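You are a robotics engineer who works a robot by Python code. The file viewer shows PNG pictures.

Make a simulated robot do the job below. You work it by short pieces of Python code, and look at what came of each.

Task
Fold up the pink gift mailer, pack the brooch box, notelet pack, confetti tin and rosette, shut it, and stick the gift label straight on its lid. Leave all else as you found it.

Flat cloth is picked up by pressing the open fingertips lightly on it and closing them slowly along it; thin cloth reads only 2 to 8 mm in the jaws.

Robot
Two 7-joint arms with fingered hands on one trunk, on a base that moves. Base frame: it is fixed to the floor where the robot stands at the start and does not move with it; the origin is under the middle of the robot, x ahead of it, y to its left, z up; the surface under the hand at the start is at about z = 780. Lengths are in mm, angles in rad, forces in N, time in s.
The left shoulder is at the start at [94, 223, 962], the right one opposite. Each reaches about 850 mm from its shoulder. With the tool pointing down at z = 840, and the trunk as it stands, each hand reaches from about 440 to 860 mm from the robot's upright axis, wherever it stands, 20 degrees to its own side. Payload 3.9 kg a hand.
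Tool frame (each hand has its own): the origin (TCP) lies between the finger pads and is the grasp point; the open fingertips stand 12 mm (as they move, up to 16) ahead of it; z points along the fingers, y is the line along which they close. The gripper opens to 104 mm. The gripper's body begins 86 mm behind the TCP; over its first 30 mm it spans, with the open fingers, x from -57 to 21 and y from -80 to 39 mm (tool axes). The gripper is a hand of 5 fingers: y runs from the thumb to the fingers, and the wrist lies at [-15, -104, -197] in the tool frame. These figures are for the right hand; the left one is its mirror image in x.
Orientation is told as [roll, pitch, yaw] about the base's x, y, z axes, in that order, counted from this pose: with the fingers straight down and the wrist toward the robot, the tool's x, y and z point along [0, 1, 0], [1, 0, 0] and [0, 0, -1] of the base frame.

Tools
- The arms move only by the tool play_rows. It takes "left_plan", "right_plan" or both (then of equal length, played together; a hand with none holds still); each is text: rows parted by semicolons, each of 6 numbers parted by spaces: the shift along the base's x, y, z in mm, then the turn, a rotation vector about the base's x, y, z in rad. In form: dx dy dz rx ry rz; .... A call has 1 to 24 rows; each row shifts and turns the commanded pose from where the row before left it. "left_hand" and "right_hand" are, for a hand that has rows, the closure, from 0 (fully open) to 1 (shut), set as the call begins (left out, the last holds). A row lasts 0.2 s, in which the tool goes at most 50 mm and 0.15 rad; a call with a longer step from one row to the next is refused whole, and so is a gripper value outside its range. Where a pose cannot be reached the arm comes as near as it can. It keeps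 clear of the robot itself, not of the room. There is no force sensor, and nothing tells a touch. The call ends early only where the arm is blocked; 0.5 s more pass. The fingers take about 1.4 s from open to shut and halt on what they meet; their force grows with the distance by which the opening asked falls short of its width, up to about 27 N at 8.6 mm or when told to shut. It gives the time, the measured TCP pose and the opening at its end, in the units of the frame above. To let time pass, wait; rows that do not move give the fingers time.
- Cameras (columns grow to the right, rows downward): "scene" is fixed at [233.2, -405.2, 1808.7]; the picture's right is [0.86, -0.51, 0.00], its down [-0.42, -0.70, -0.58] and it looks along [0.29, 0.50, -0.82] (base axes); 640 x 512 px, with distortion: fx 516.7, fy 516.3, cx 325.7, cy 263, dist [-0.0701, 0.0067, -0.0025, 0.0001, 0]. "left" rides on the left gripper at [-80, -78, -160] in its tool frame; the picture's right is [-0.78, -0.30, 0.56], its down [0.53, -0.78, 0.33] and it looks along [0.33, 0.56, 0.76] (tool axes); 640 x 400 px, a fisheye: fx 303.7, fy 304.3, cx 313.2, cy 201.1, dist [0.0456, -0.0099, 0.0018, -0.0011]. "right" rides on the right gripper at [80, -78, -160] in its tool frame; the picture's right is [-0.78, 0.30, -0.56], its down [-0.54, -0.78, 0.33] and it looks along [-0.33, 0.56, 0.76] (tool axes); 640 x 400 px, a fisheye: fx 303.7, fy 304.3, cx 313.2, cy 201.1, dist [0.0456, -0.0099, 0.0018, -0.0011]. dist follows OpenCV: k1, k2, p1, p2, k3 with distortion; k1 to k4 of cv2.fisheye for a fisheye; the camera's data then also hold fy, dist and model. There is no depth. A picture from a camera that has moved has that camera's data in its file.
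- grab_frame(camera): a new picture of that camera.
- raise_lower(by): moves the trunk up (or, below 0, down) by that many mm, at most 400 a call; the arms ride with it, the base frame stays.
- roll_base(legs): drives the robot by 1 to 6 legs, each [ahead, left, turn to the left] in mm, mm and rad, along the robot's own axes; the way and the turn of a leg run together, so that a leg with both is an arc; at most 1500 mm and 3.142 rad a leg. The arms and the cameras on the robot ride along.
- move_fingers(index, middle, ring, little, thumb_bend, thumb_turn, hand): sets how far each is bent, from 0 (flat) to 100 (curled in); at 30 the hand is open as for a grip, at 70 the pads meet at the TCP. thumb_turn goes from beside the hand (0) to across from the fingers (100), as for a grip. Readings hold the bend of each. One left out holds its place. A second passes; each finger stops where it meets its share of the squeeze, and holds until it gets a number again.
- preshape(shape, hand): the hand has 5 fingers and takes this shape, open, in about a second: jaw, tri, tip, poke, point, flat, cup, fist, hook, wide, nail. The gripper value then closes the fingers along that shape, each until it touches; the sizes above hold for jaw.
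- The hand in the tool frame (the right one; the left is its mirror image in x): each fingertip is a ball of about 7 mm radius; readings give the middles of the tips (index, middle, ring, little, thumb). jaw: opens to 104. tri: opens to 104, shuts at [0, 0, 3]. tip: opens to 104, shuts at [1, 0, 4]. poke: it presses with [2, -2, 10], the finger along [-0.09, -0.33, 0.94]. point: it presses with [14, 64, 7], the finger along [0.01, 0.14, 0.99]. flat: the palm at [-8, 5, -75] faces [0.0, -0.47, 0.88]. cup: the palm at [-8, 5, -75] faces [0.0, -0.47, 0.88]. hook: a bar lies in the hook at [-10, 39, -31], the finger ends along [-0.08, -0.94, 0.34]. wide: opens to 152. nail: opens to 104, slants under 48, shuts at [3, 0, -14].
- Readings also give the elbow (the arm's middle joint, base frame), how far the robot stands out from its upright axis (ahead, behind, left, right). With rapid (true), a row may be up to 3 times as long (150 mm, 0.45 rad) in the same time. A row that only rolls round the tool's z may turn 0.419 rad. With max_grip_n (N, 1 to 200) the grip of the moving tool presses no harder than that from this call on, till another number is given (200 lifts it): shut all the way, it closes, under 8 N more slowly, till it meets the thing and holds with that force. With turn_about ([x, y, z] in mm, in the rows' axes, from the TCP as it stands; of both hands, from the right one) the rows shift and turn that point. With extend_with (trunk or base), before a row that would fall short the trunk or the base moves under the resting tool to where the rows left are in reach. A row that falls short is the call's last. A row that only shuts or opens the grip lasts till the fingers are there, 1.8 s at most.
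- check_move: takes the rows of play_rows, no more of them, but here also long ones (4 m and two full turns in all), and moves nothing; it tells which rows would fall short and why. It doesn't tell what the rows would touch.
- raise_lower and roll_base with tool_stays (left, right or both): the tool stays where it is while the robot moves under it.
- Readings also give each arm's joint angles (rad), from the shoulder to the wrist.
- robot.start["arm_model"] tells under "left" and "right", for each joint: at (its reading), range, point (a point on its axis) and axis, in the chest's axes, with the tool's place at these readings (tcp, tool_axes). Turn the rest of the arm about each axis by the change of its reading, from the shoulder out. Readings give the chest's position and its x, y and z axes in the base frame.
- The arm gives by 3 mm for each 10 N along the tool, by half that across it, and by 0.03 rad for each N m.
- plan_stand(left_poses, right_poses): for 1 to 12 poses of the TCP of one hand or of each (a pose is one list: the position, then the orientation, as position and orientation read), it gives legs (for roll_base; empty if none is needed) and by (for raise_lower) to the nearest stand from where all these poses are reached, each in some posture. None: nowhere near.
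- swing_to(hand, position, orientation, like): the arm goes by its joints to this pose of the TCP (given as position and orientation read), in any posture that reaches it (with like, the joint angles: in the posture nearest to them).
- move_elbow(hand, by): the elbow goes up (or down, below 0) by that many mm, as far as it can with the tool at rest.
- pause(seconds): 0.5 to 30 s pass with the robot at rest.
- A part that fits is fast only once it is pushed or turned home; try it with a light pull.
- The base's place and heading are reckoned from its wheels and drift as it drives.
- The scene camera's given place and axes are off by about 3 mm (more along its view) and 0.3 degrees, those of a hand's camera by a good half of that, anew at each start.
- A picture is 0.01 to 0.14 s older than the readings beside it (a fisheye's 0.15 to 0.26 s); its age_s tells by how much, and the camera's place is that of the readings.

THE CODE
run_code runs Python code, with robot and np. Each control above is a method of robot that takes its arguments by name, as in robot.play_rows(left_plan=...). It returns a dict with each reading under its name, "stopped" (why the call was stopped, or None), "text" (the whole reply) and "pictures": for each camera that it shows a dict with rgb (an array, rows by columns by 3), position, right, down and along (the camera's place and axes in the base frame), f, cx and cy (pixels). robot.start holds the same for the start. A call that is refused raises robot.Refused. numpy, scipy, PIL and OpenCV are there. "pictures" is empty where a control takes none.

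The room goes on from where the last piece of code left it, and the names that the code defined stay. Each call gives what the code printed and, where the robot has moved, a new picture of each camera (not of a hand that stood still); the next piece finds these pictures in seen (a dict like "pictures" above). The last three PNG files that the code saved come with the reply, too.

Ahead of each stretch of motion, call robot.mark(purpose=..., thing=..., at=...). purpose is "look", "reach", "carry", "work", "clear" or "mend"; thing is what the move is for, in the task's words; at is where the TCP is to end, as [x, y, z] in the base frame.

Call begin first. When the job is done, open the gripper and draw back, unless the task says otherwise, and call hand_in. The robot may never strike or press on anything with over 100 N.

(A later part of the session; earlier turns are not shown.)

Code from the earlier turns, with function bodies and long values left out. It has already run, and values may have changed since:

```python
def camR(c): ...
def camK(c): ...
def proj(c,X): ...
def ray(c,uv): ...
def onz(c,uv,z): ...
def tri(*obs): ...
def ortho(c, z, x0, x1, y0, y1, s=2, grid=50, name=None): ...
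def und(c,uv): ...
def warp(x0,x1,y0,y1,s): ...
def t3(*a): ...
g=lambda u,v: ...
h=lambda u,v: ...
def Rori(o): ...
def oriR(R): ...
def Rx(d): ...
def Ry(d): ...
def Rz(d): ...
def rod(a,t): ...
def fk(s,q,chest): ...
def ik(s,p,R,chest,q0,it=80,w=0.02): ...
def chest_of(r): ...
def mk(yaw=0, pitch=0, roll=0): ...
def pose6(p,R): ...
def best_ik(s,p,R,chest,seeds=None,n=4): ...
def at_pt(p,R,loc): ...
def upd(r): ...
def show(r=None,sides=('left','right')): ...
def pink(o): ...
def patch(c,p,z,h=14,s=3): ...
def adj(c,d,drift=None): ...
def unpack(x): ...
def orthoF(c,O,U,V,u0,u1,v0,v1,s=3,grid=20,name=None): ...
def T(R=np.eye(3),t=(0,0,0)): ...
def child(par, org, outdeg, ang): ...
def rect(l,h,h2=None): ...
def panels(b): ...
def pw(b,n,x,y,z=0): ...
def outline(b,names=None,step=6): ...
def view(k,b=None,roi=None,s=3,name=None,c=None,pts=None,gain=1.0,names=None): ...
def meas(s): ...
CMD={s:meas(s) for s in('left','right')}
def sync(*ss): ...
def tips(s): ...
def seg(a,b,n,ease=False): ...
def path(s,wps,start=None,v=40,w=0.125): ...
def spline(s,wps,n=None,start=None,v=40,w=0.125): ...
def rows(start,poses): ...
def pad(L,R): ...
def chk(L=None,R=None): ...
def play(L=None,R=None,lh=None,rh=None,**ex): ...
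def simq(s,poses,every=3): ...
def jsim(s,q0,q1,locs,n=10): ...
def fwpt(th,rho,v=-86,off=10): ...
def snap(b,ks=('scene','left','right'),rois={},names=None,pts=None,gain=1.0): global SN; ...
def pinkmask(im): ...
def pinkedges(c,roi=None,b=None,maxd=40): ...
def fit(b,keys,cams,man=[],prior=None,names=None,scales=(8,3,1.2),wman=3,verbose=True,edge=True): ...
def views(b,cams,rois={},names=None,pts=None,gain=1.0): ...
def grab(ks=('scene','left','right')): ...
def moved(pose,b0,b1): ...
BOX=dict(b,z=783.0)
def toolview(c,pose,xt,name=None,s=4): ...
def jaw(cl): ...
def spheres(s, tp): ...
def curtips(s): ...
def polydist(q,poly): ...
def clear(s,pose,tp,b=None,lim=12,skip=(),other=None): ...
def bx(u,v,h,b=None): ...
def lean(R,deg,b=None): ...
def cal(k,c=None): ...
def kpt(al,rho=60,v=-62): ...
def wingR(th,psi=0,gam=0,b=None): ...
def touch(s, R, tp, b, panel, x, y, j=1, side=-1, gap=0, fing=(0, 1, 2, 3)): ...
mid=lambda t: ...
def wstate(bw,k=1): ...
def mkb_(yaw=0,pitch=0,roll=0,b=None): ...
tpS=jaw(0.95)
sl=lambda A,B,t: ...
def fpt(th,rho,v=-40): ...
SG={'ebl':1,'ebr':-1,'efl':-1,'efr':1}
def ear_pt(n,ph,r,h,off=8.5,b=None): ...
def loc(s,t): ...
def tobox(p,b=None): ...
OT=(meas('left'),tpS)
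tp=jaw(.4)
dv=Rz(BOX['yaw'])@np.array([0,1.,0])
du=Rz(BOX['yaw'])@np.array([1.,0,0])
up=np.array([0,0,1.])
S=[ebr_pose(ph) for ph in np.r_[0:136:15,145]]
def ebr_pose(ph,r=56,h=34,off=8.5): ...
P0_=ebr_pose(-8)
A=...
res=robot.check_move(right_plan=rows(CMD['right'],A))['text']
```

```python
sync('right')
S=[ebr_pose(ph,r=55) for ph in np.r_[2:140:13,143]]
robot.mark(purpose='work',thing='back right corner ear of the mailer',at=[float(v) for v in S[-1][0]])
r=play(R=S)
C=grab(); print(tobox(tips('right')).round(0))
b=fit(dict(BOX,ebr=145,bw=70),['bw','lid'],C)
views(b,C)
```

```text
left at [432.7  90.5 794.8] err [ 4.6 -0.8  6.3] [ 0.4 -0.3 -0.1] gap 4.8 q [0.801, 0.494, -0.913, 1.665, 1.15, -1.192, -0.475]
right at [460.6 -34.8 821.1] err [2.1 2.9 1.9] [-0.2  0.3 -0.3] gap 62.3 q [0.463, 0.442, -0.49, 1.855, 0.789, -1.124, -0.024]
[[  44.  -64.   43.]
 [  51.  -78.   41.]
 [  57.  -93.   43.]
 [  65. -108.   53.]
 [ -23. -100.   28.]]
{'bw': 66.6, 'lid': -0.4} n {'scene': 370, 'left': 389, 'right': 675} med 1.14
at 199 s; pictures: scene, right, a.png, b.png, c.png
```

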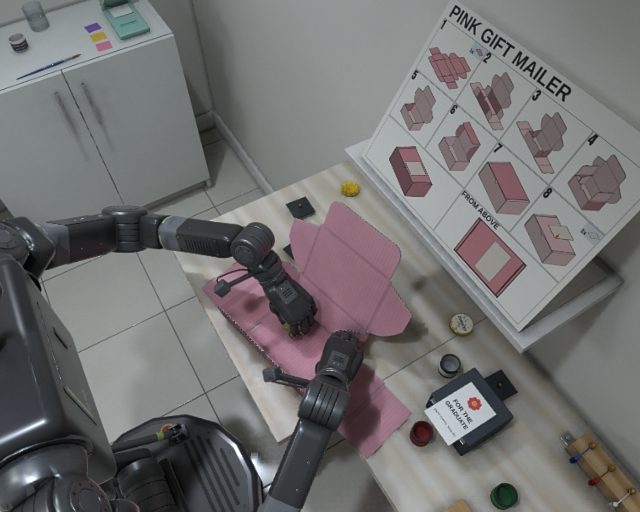

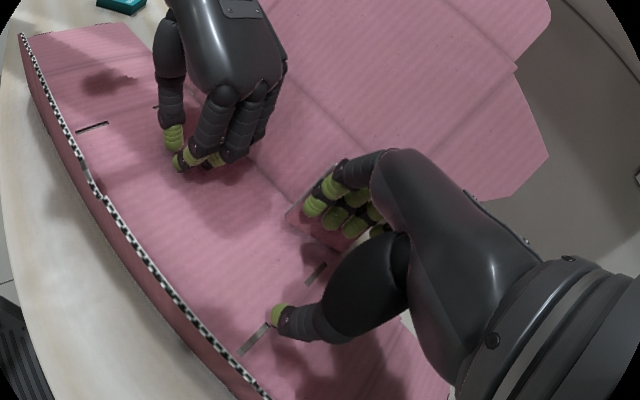

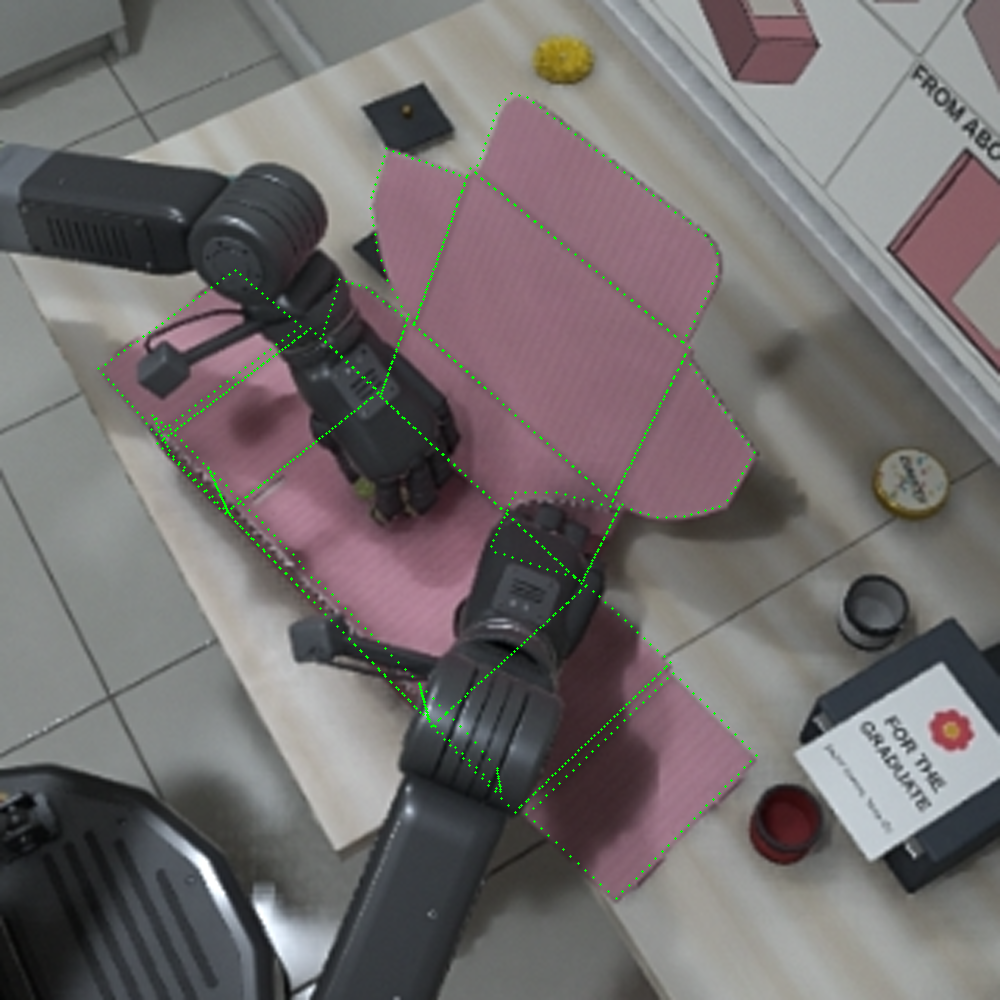

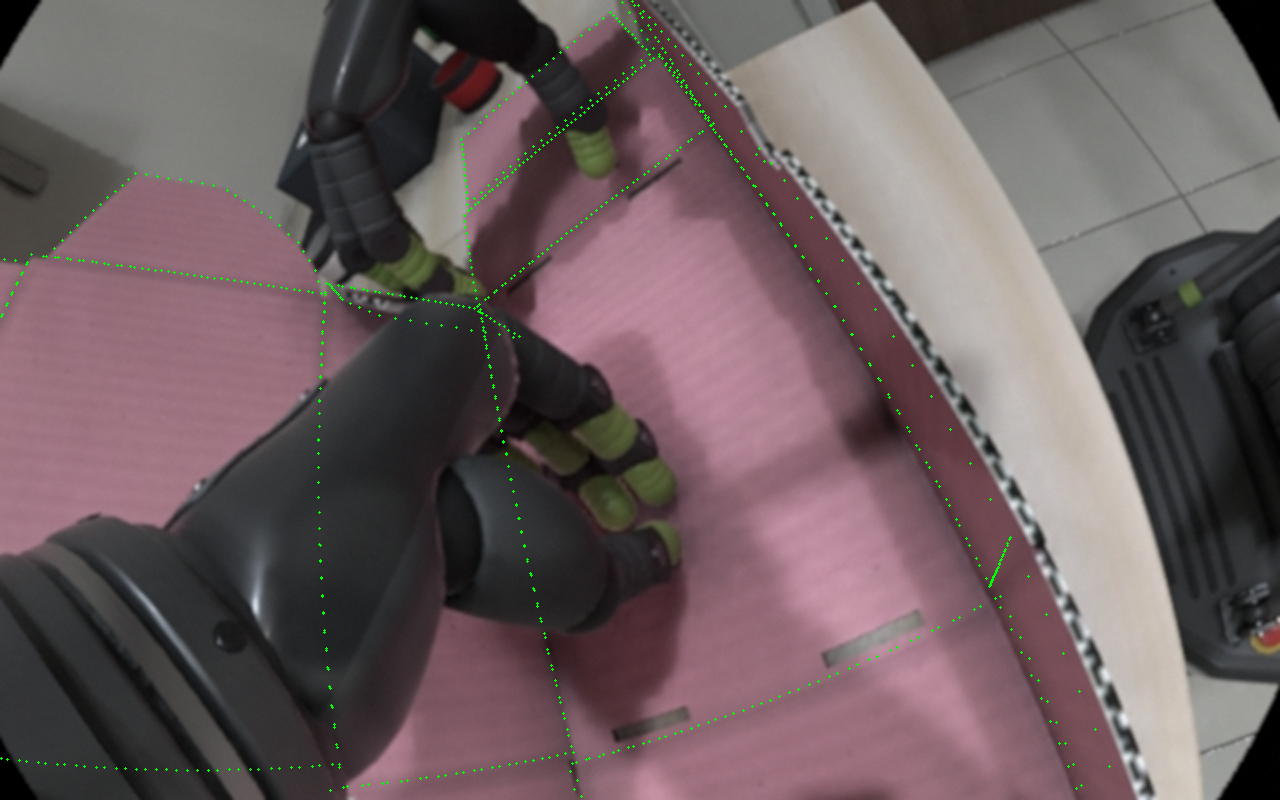

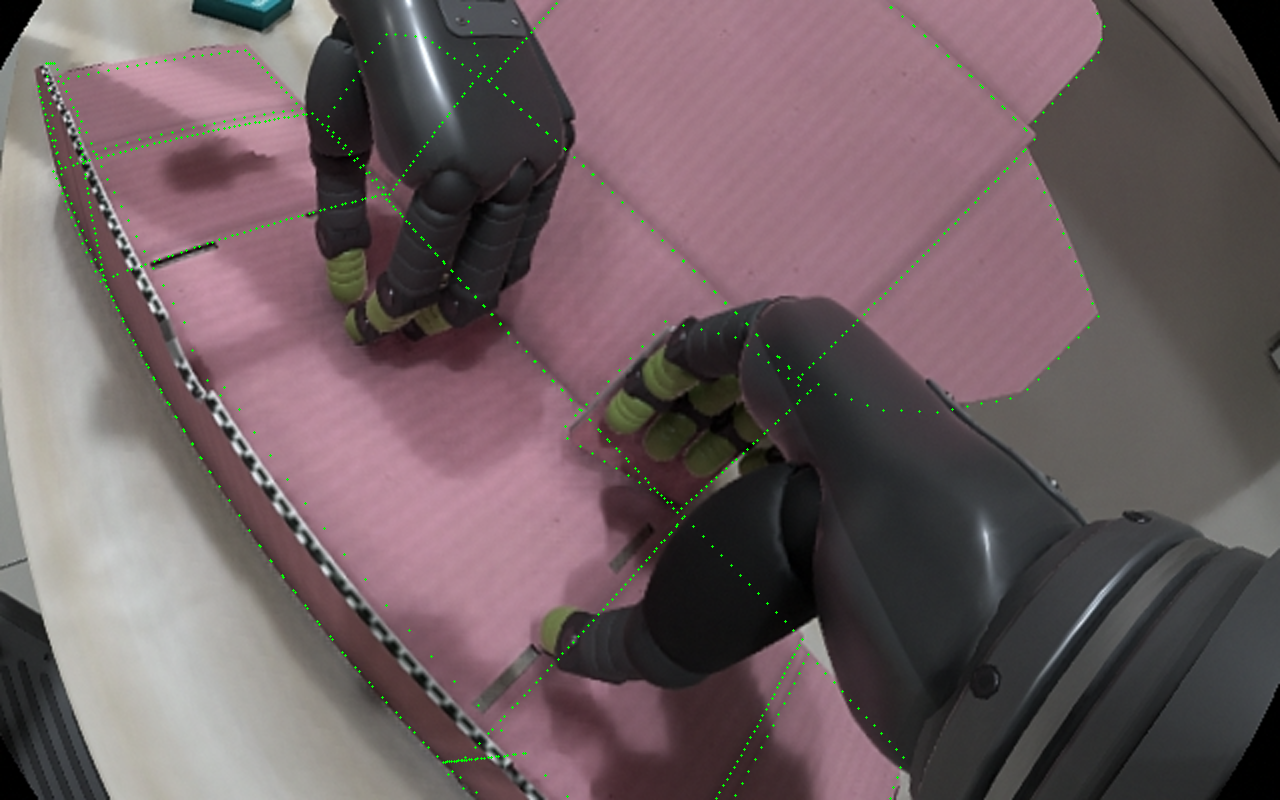

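```python
upd(robot.pause(seconds=30))
C=grab()
b=fit(dict(b),['bw','lid'],C)
OT=(meas('left'),tpS)
def efr_pose(ph,r=55,h=34,off=8.5):
    psi=np.interp(ph,[0,90,150],[-3,-3,-12]); pit=np.interp(ph,[0,60,100,150],[30,18,8,0])
    R=mk(BOX['yaw']+psi,pit,8)
    return at_pt(ear_pt('efr',ph,r,h,off),R,tp[0]),R
for ph in (-12,0,15,30,60,90,120,135,150):
    P=efr_pose(ph); print(ph,P[0].round(0),tobox(P[0]+P[1]@tp[0]).round(0),clear('right',P,tp,dict(BOX,efr=max(ph,0),ebr=82),other=OT))
views(b,C)
```

```text
{'bw': 64.0, 'lid': 0.4} n {'scene': 372, 'left': 367, 'right': 660} med 1.0
-12 [ 341. -138.  798.] [ -94. -156.   33.] efr:m 6,i 9,iT 10,mT 11
0 [ 352. -139.  799.] [ -82. -159.   33.] efr:i -2,iT -1,m -1,mT 0
15 [ 366. -136.  802.] [ -68. -160.   34.] efr:i -3,iT -2,m 2,mT 4
30 [ 378. -130.  805.] [ -54. -156.   35.] efr:i -3,iT -1,m 5,mT 8
60 [ 396. -109.  810.] [ -31. -139.   37.] efr:i -2,iT -1,m 12; table:tT 8
90 [400. -81. 816.] [ -19. -113.   38.] efr:iT -2,i -1
120 [390. -52. 819.] [-22. -84.  38.] efr:iT -2,i 0,mT 12
135 [380. -39. 820.] [-29. -71.  37.] efr:iT -2,i 1,mT 8,m 12
150 [367. -30. 821.] [-39. -61.  36.] efr:iT -2,i 2,mT 4,m 8
at 229 s; pictures: scene, a.png, b.png, c.png
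```

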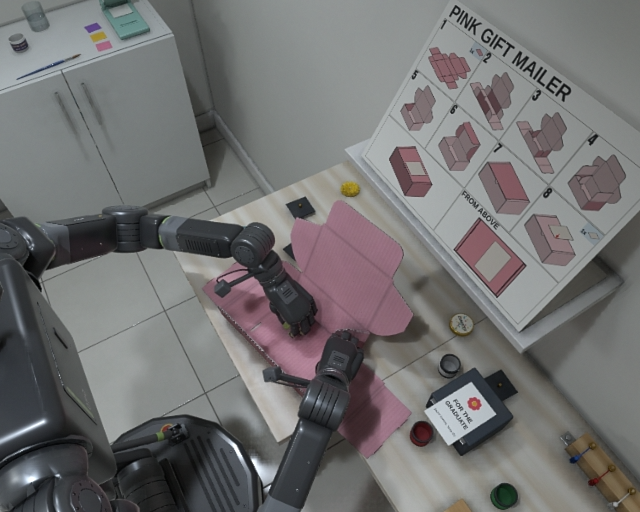

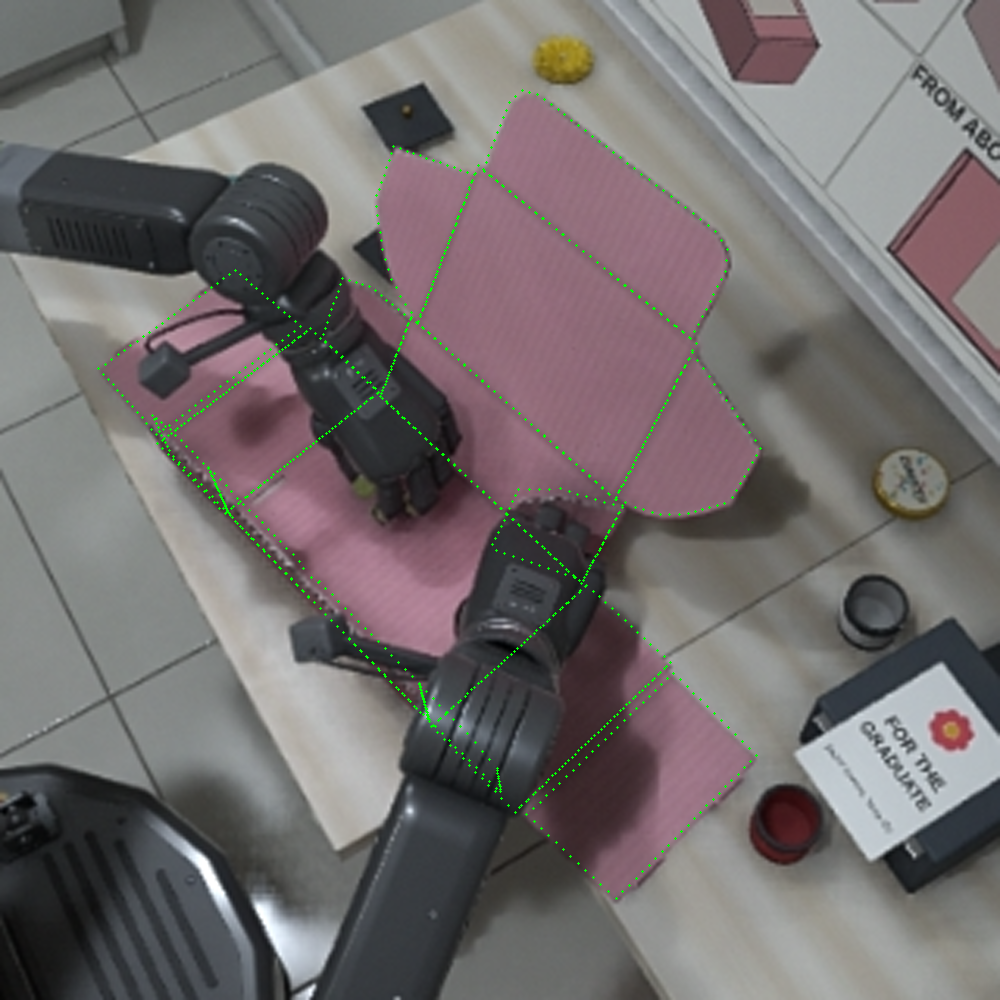

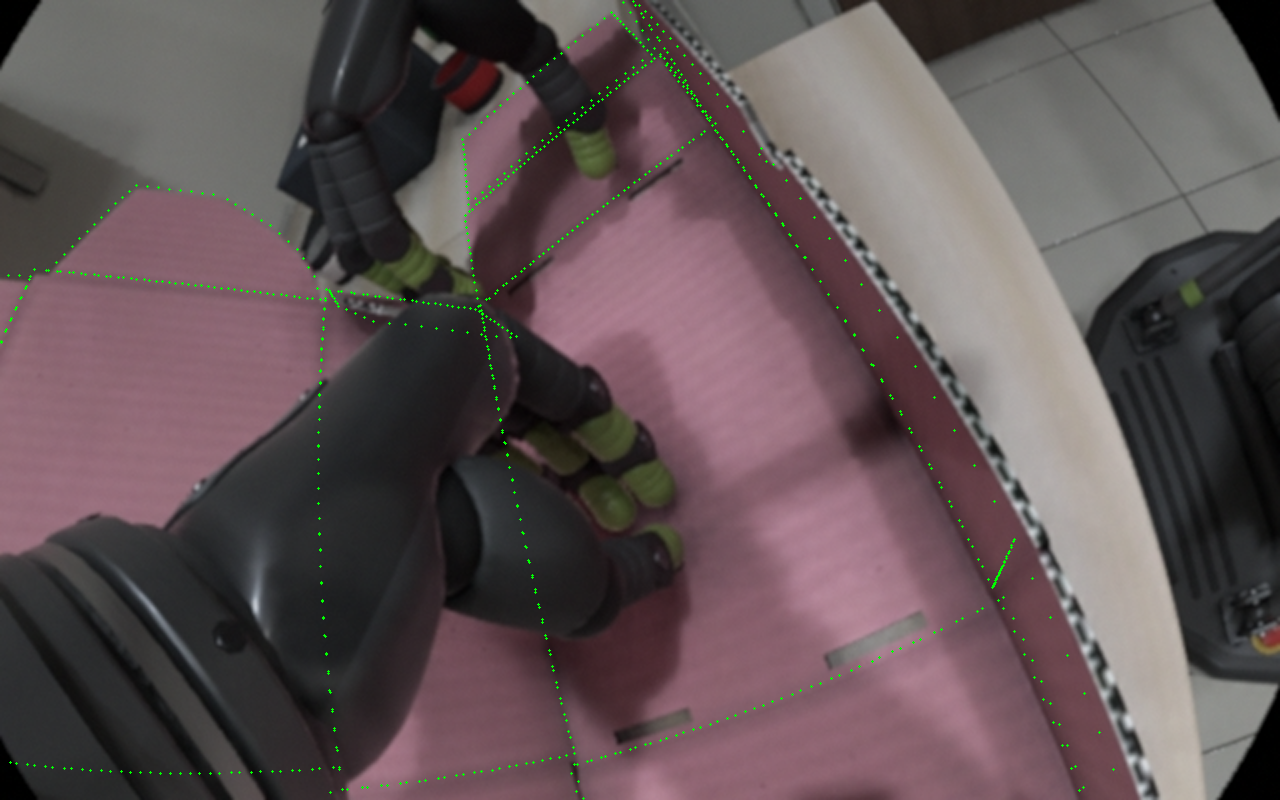

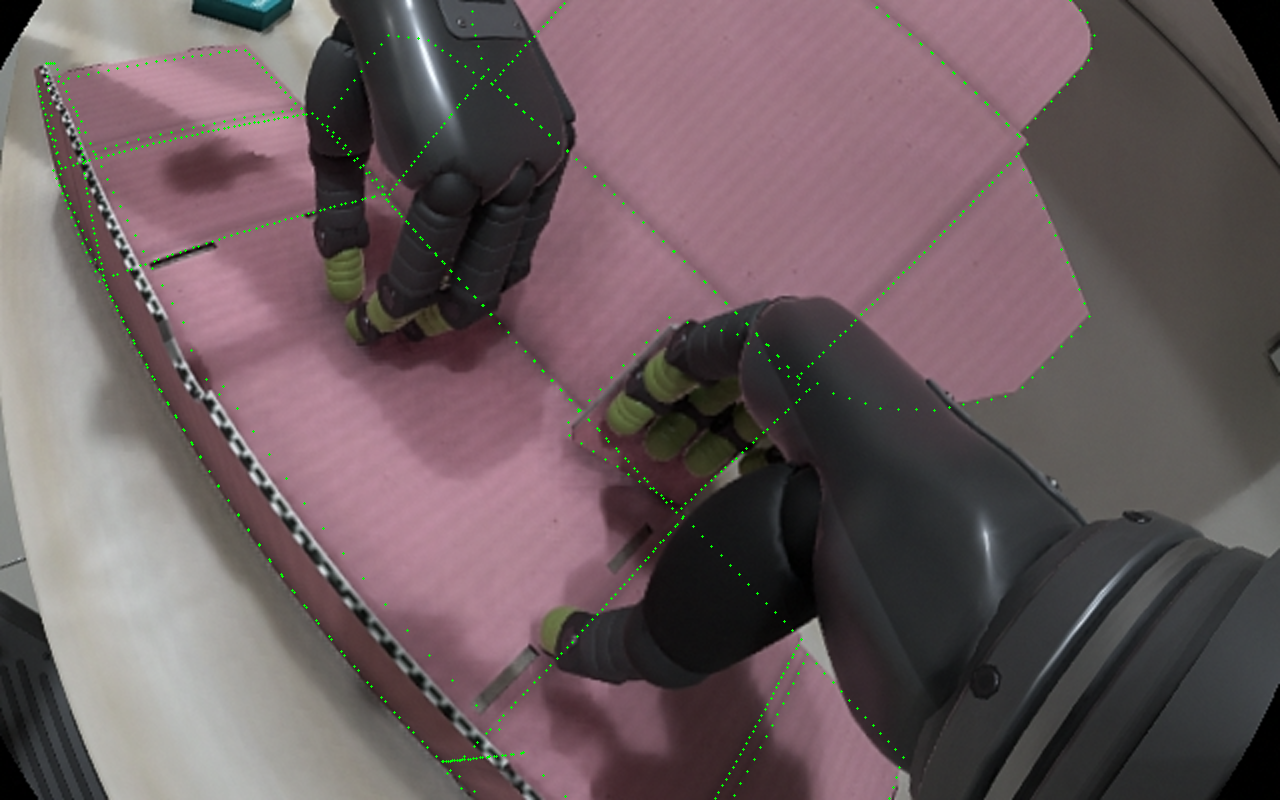

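```python
Pf=efr_pose(-10)
Rm=mk(BOX['yaw']+8,6,8)
A=[ebr_pose(ph,r=55) for ph in (130,112,94,76)]
A+=spline('right',[(at_pt(bx(20,-165,42),Rm,tp[0]),Rm),(at_pt(bx(-35,-194,42),mk(BOX['yaw']+2,14,8),tp[0]),mk(BOX['yaw']+2,14,8)),(at_pt(bx(-92,-190,36),mk(BOX['yaw']-2,26,8),tp[0]),mk(BOX['yaw']-2,26,8)),Pf],start=A[-1],v=35)
for P in A[3:]: print(P[0].round(0),clear('right',P,tp,dict(BOX,ebr=82),other=OT))
res=robot.check_move(right_plan=rows(CMD['right'],A))['text']; print(res[:300])
if 'fall short' not in res:
    robot.mark(purpose='reach',thing='front right corner ear of the mailer',at=[float(v) for v in Pf[0]])
    r=play(R=A)
    C=grab(); b=fit(dict(BOX,ebr=80),['bw','lid'],C); views(b,C)
    print(tobox(tips('right')).round(0))
```

```text
[457. -95. 829.] ebr:i 3,iT 4
[ 456. -116.  825.] efr:t 8
[ 450. -137.  822.] efr:t 8,tT 11
[ 425. -158.  820.] 
[ 397. -168.  816.] 
[ 366. -171.  810.] efr:iT 11,i 11
[ 348. -171.  803.] 
[ 343. -138.  798.] efr:m 5,i 7,iT 8,mT 9
every row is in reach
right fingertips at the last pose, as now bent (base frame): [[379.0, -125.0, 817.0], [381.0, -142.0, 814.0], [383.0, -158.0, 815.0], [382.0, -175.0, 824.0], [312.0, -138.0, 778.0]]
left at [431.3  89.8 795.7] err [ 3.2 -1.5  7.2] [ 0.2 -0.3 -0.3] gap 6.0 q [0.799, 0.492, -0.913, 1.663, 1.148, -1.189, -0.476]
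right at [ 345.1 -134.7  799.8] err [2.3 3.7 1.5] [0.3 0.  0.1] gap 63.3 q [-0.408, 0.36, -0.115, 2.311, 0.129, -0.616, 0.307]
{'bw': 64.4, 'lid': -0.4} n {'scene': 358, 'left': 299, 'right': 330} med 0.9
[[ -88. -153.   34.]
 [ -89. -171.   31.]
 [ -92. -187.   32.]
 [ -97. -203.   42.]
 [-156. -150.   -4.]]
at 232 s; pictures: scene, right, a.png, b.png, c.png
```

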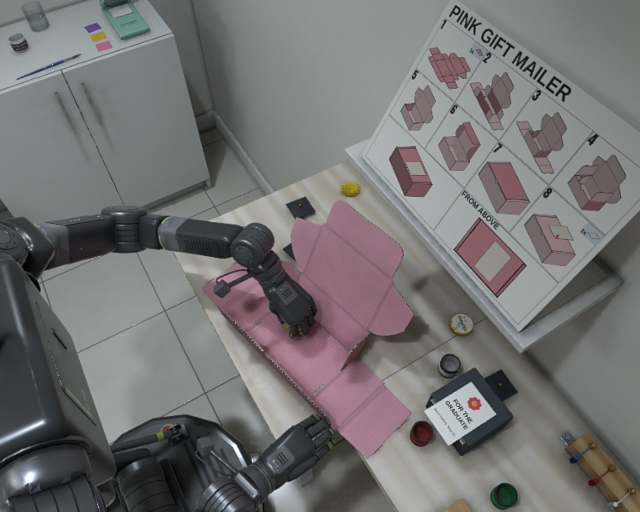

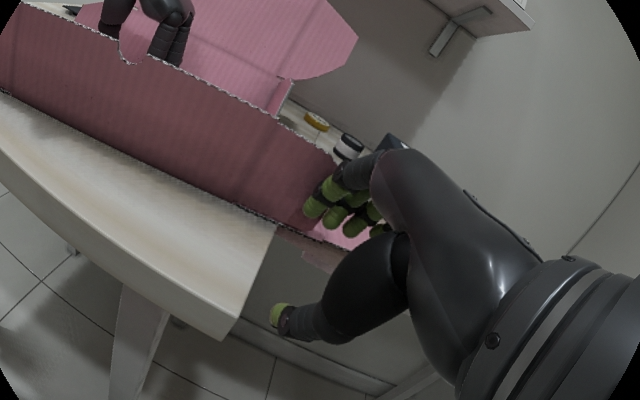

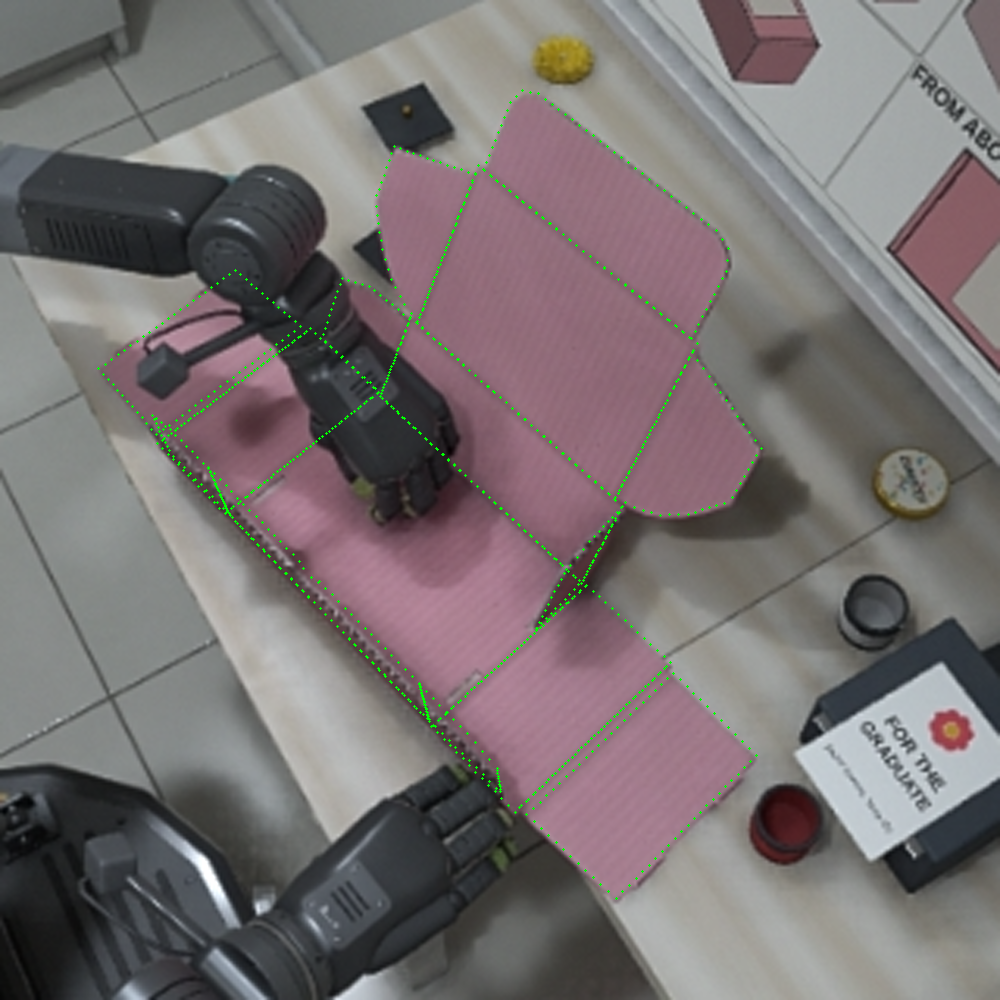

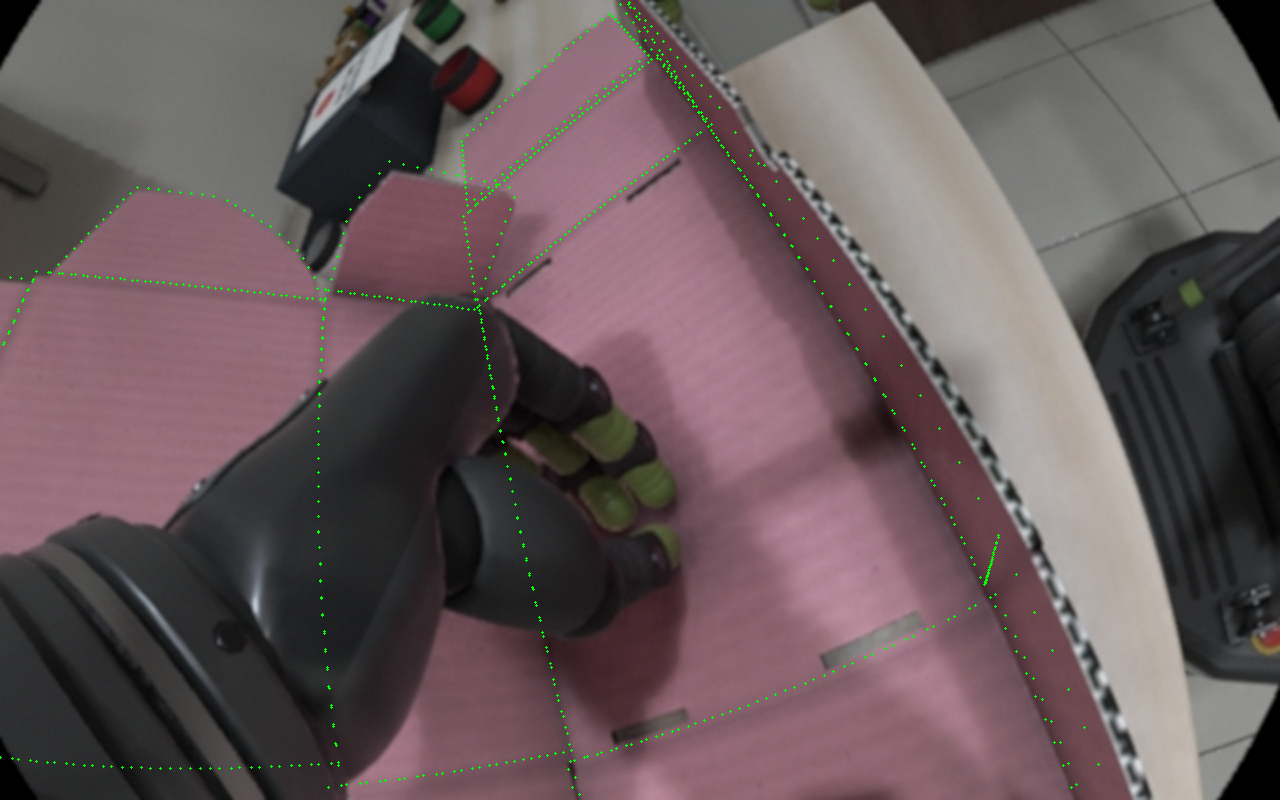

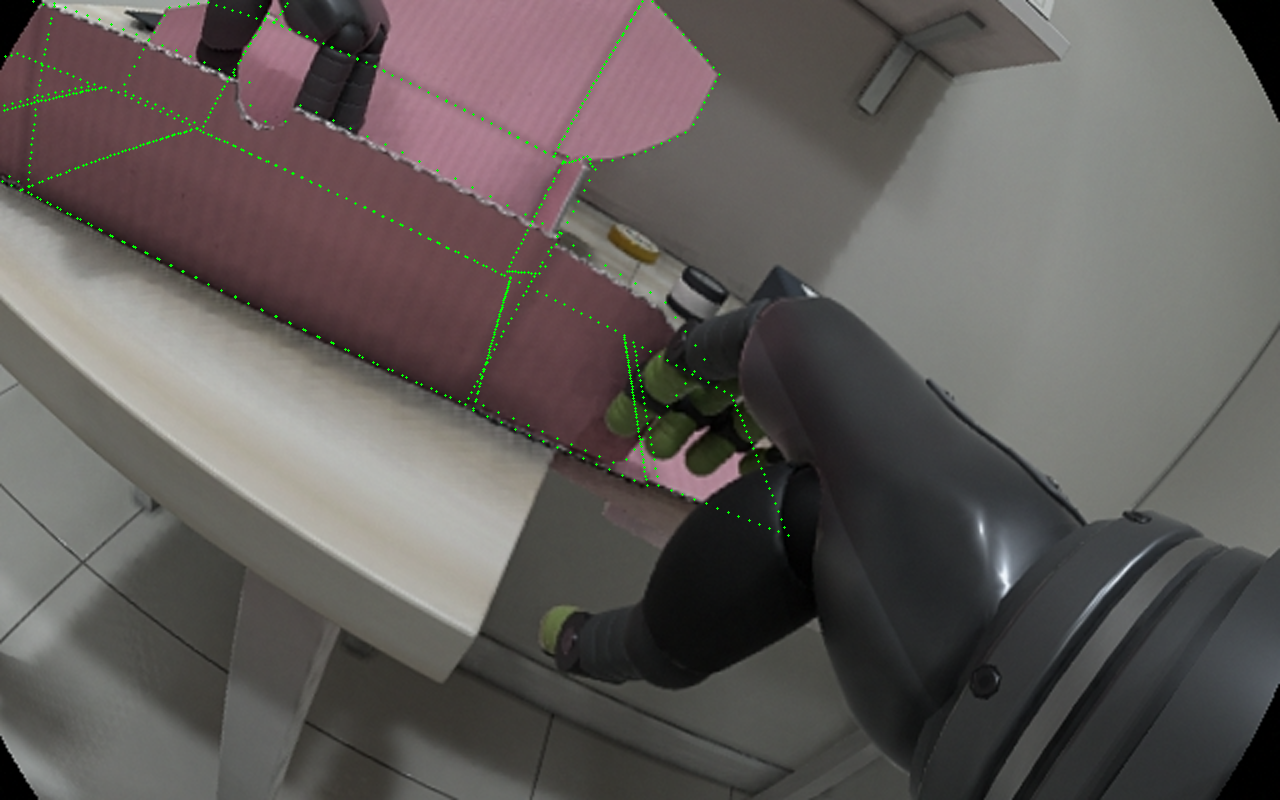

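```python
BOX.update(bw=64.4,lid=0,ebr=84)
sync('right')
S=[efr_pose(ph,r=55) for ph in np.r_[3:125:13,130]]
for P in S[2:7]: print(P[0].round(0),clear('right',P,tp,BOX,other=OT,skip=('efr',)))
robot.mark(purpose='work',thing='front right corner ear of the mailer',at=[float(v) for v in S[-1][0]])
r=play(R=S)
C=grab(); print(tobox(tips('right')).round(0))
b=fit(dict(BOX,efr=130),['fw'],C)
views(b,C)
```

```text
[ 377. -130.  804.] 
[ 387. -122.  807.] table:tT 11
[ 394. -113.  809.] table:tT 8
[ 398. -102.  812.] table:tT 11
[400. -90. 814.] 
left at [433.1  89.1 793.7] err [ 5.  -2.2  5.2] [ 0.1 -0.3 -0.2] gap 6.5 q [0.801, 0.492, -0.913, 1.665, 1.15, -1.189, -0.475]
right at [383.4 -43.4 819.6] err [-0.  -0.2 -0.6] [ 0.1  0.4 -0.1] gap 63.6 q [0.209, 0.211, -0.457, 2.206, 0.07, -1.562, 0.532]
[[ -26.  -75.   35.]
 [ -29.  -92.   33.]
 [ -32. -108.   35.]
 [ -32. -124.   46.]
 [-103.  -68.   33.]]
{'fw': 86.2} n {'scene': 358, 'left': 552, 'right': 632} med 1.25
at 235 s; pictures: scene, right, a.png, b.png, c.png
```

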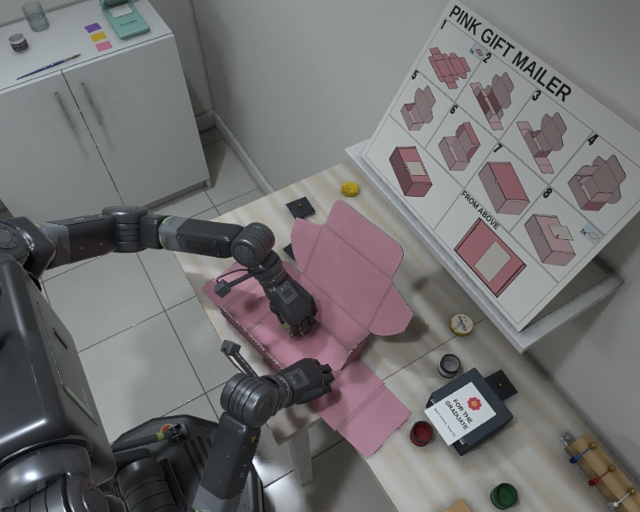

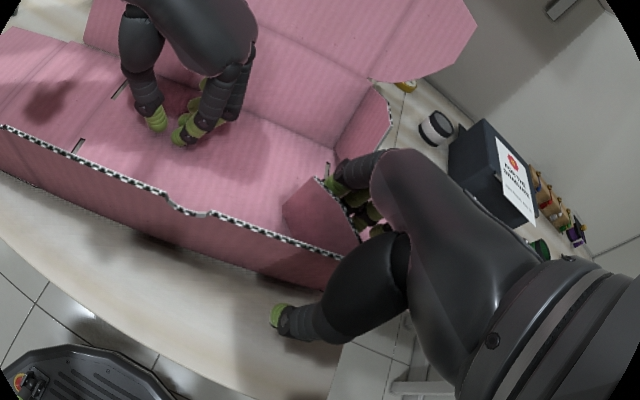

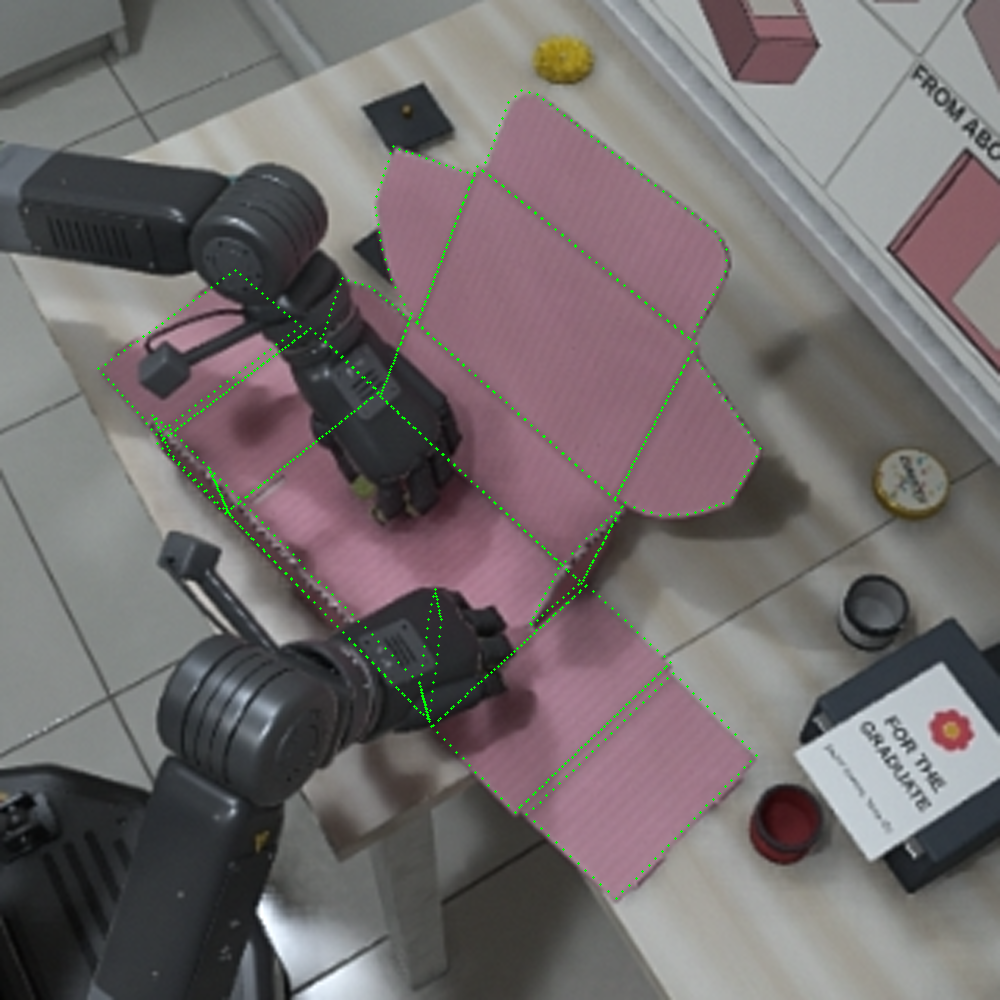

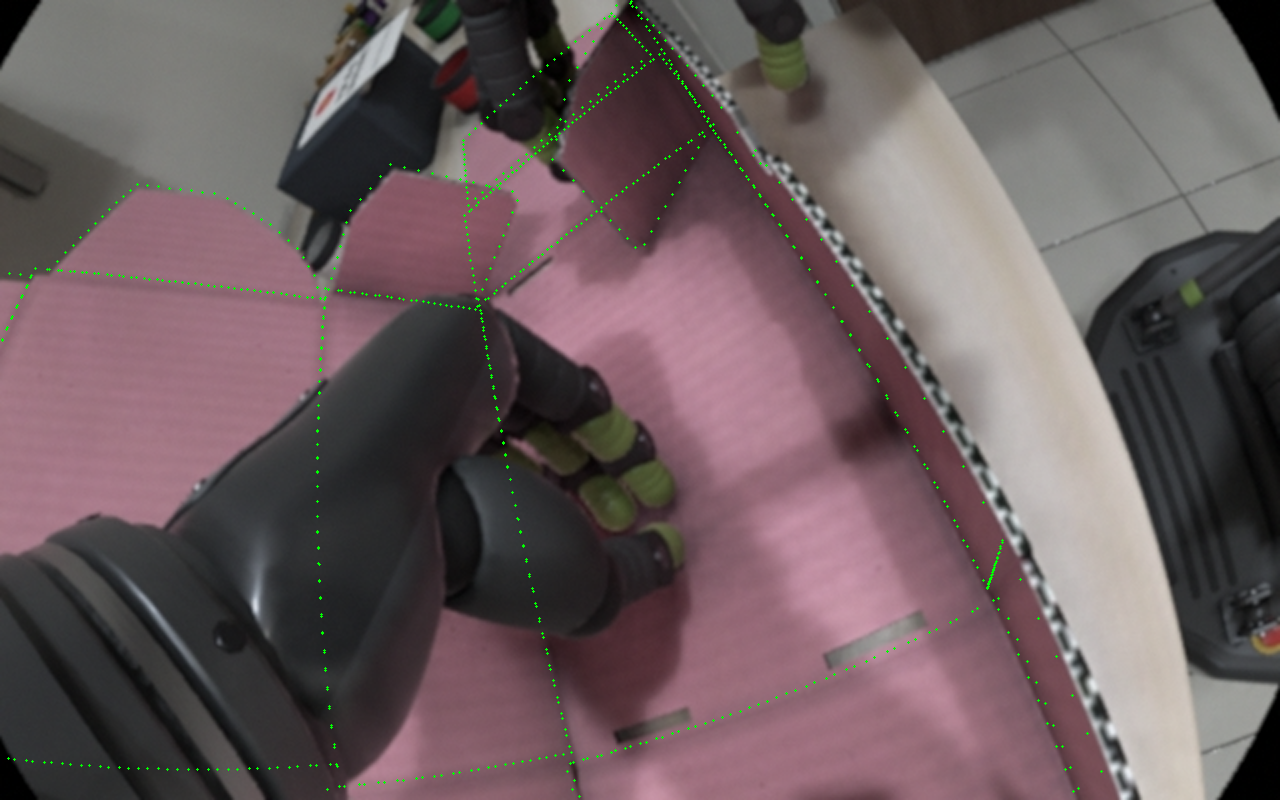

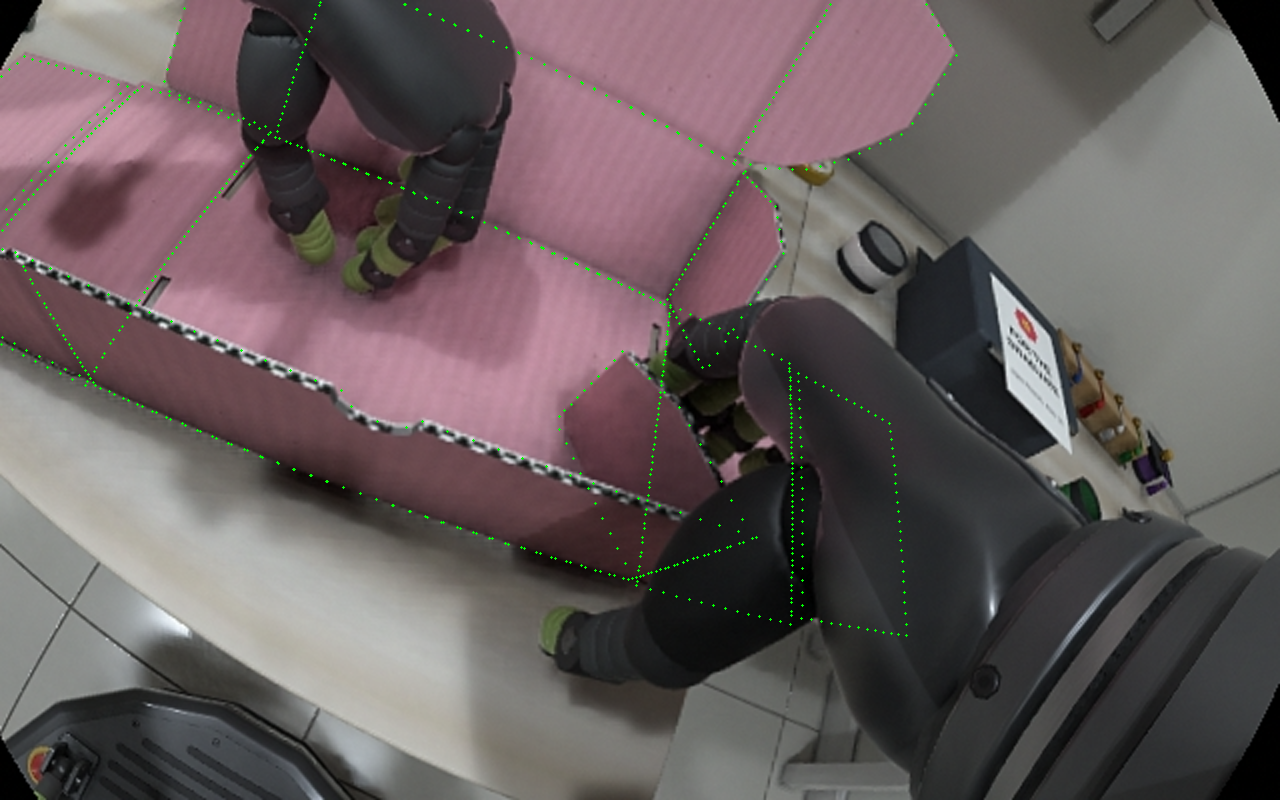

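```python
tq=jaw(.70); Rq=CMD['right'][1]
Pq=(at_pt(ear_pt('efr',147,54,33,b=dict(BOX,fw=88)),Rq,tq[0]),Rq)
print(tobox(Pq[0]+tq@Rq.T).round(0),Pq[0]-CMD['right'][0])
robot.mark(purpose='work',thing='front right corner ear of the mailer',at=[float(v) for v in Pq[0]])
r=play(R=seg(CMD['right'],Pq,3),rh=0.70)
upd(robot.pause(seconds=30))
C=grab(); print(tobox(tips('right')).round(0))
b=fit(dict(BOX,efr=147,fw=88),['fw'],C)
views(b,C)
```

```text
[[ -36.  -64.   34.]
 [ -39.  -80.   32.]
 [ -41.  -97.   33.]
 [ -44. -113.   45.]
 [ -83.  -62.   32.]] [ 3.327 10.263 -1.823]
left at [433.3  89.1 793.5] err [ 5.2 -2.2  5. ] [ 0.1 -0.3 -0.2] gap 7.2 q [0.801, 0.492, -0.911, 1.665, 1.148, -1.189, -0.475]
right at [385.  -33.1 815.4] err [-1.7 -0.2 -2.9] [-0.1  0.6 -0.1] gap 29.4 q [0.239, 0.223, -0.511, 2.18, 0.061, -1.557, 0.583]
[[ -37.  -64.   35.]
 [ -46.  -78.   31.]
 [ -51.  -95.   33.]
 [ -52. -112.   42.]
 [ -76.  -64.   32.]]
{'fw': 81.8} n {'scene': 296, 'left': 259, 'right': 386} med 1.56
at 267 s; pictures: scene, right, a.png, b.png, c.png
```

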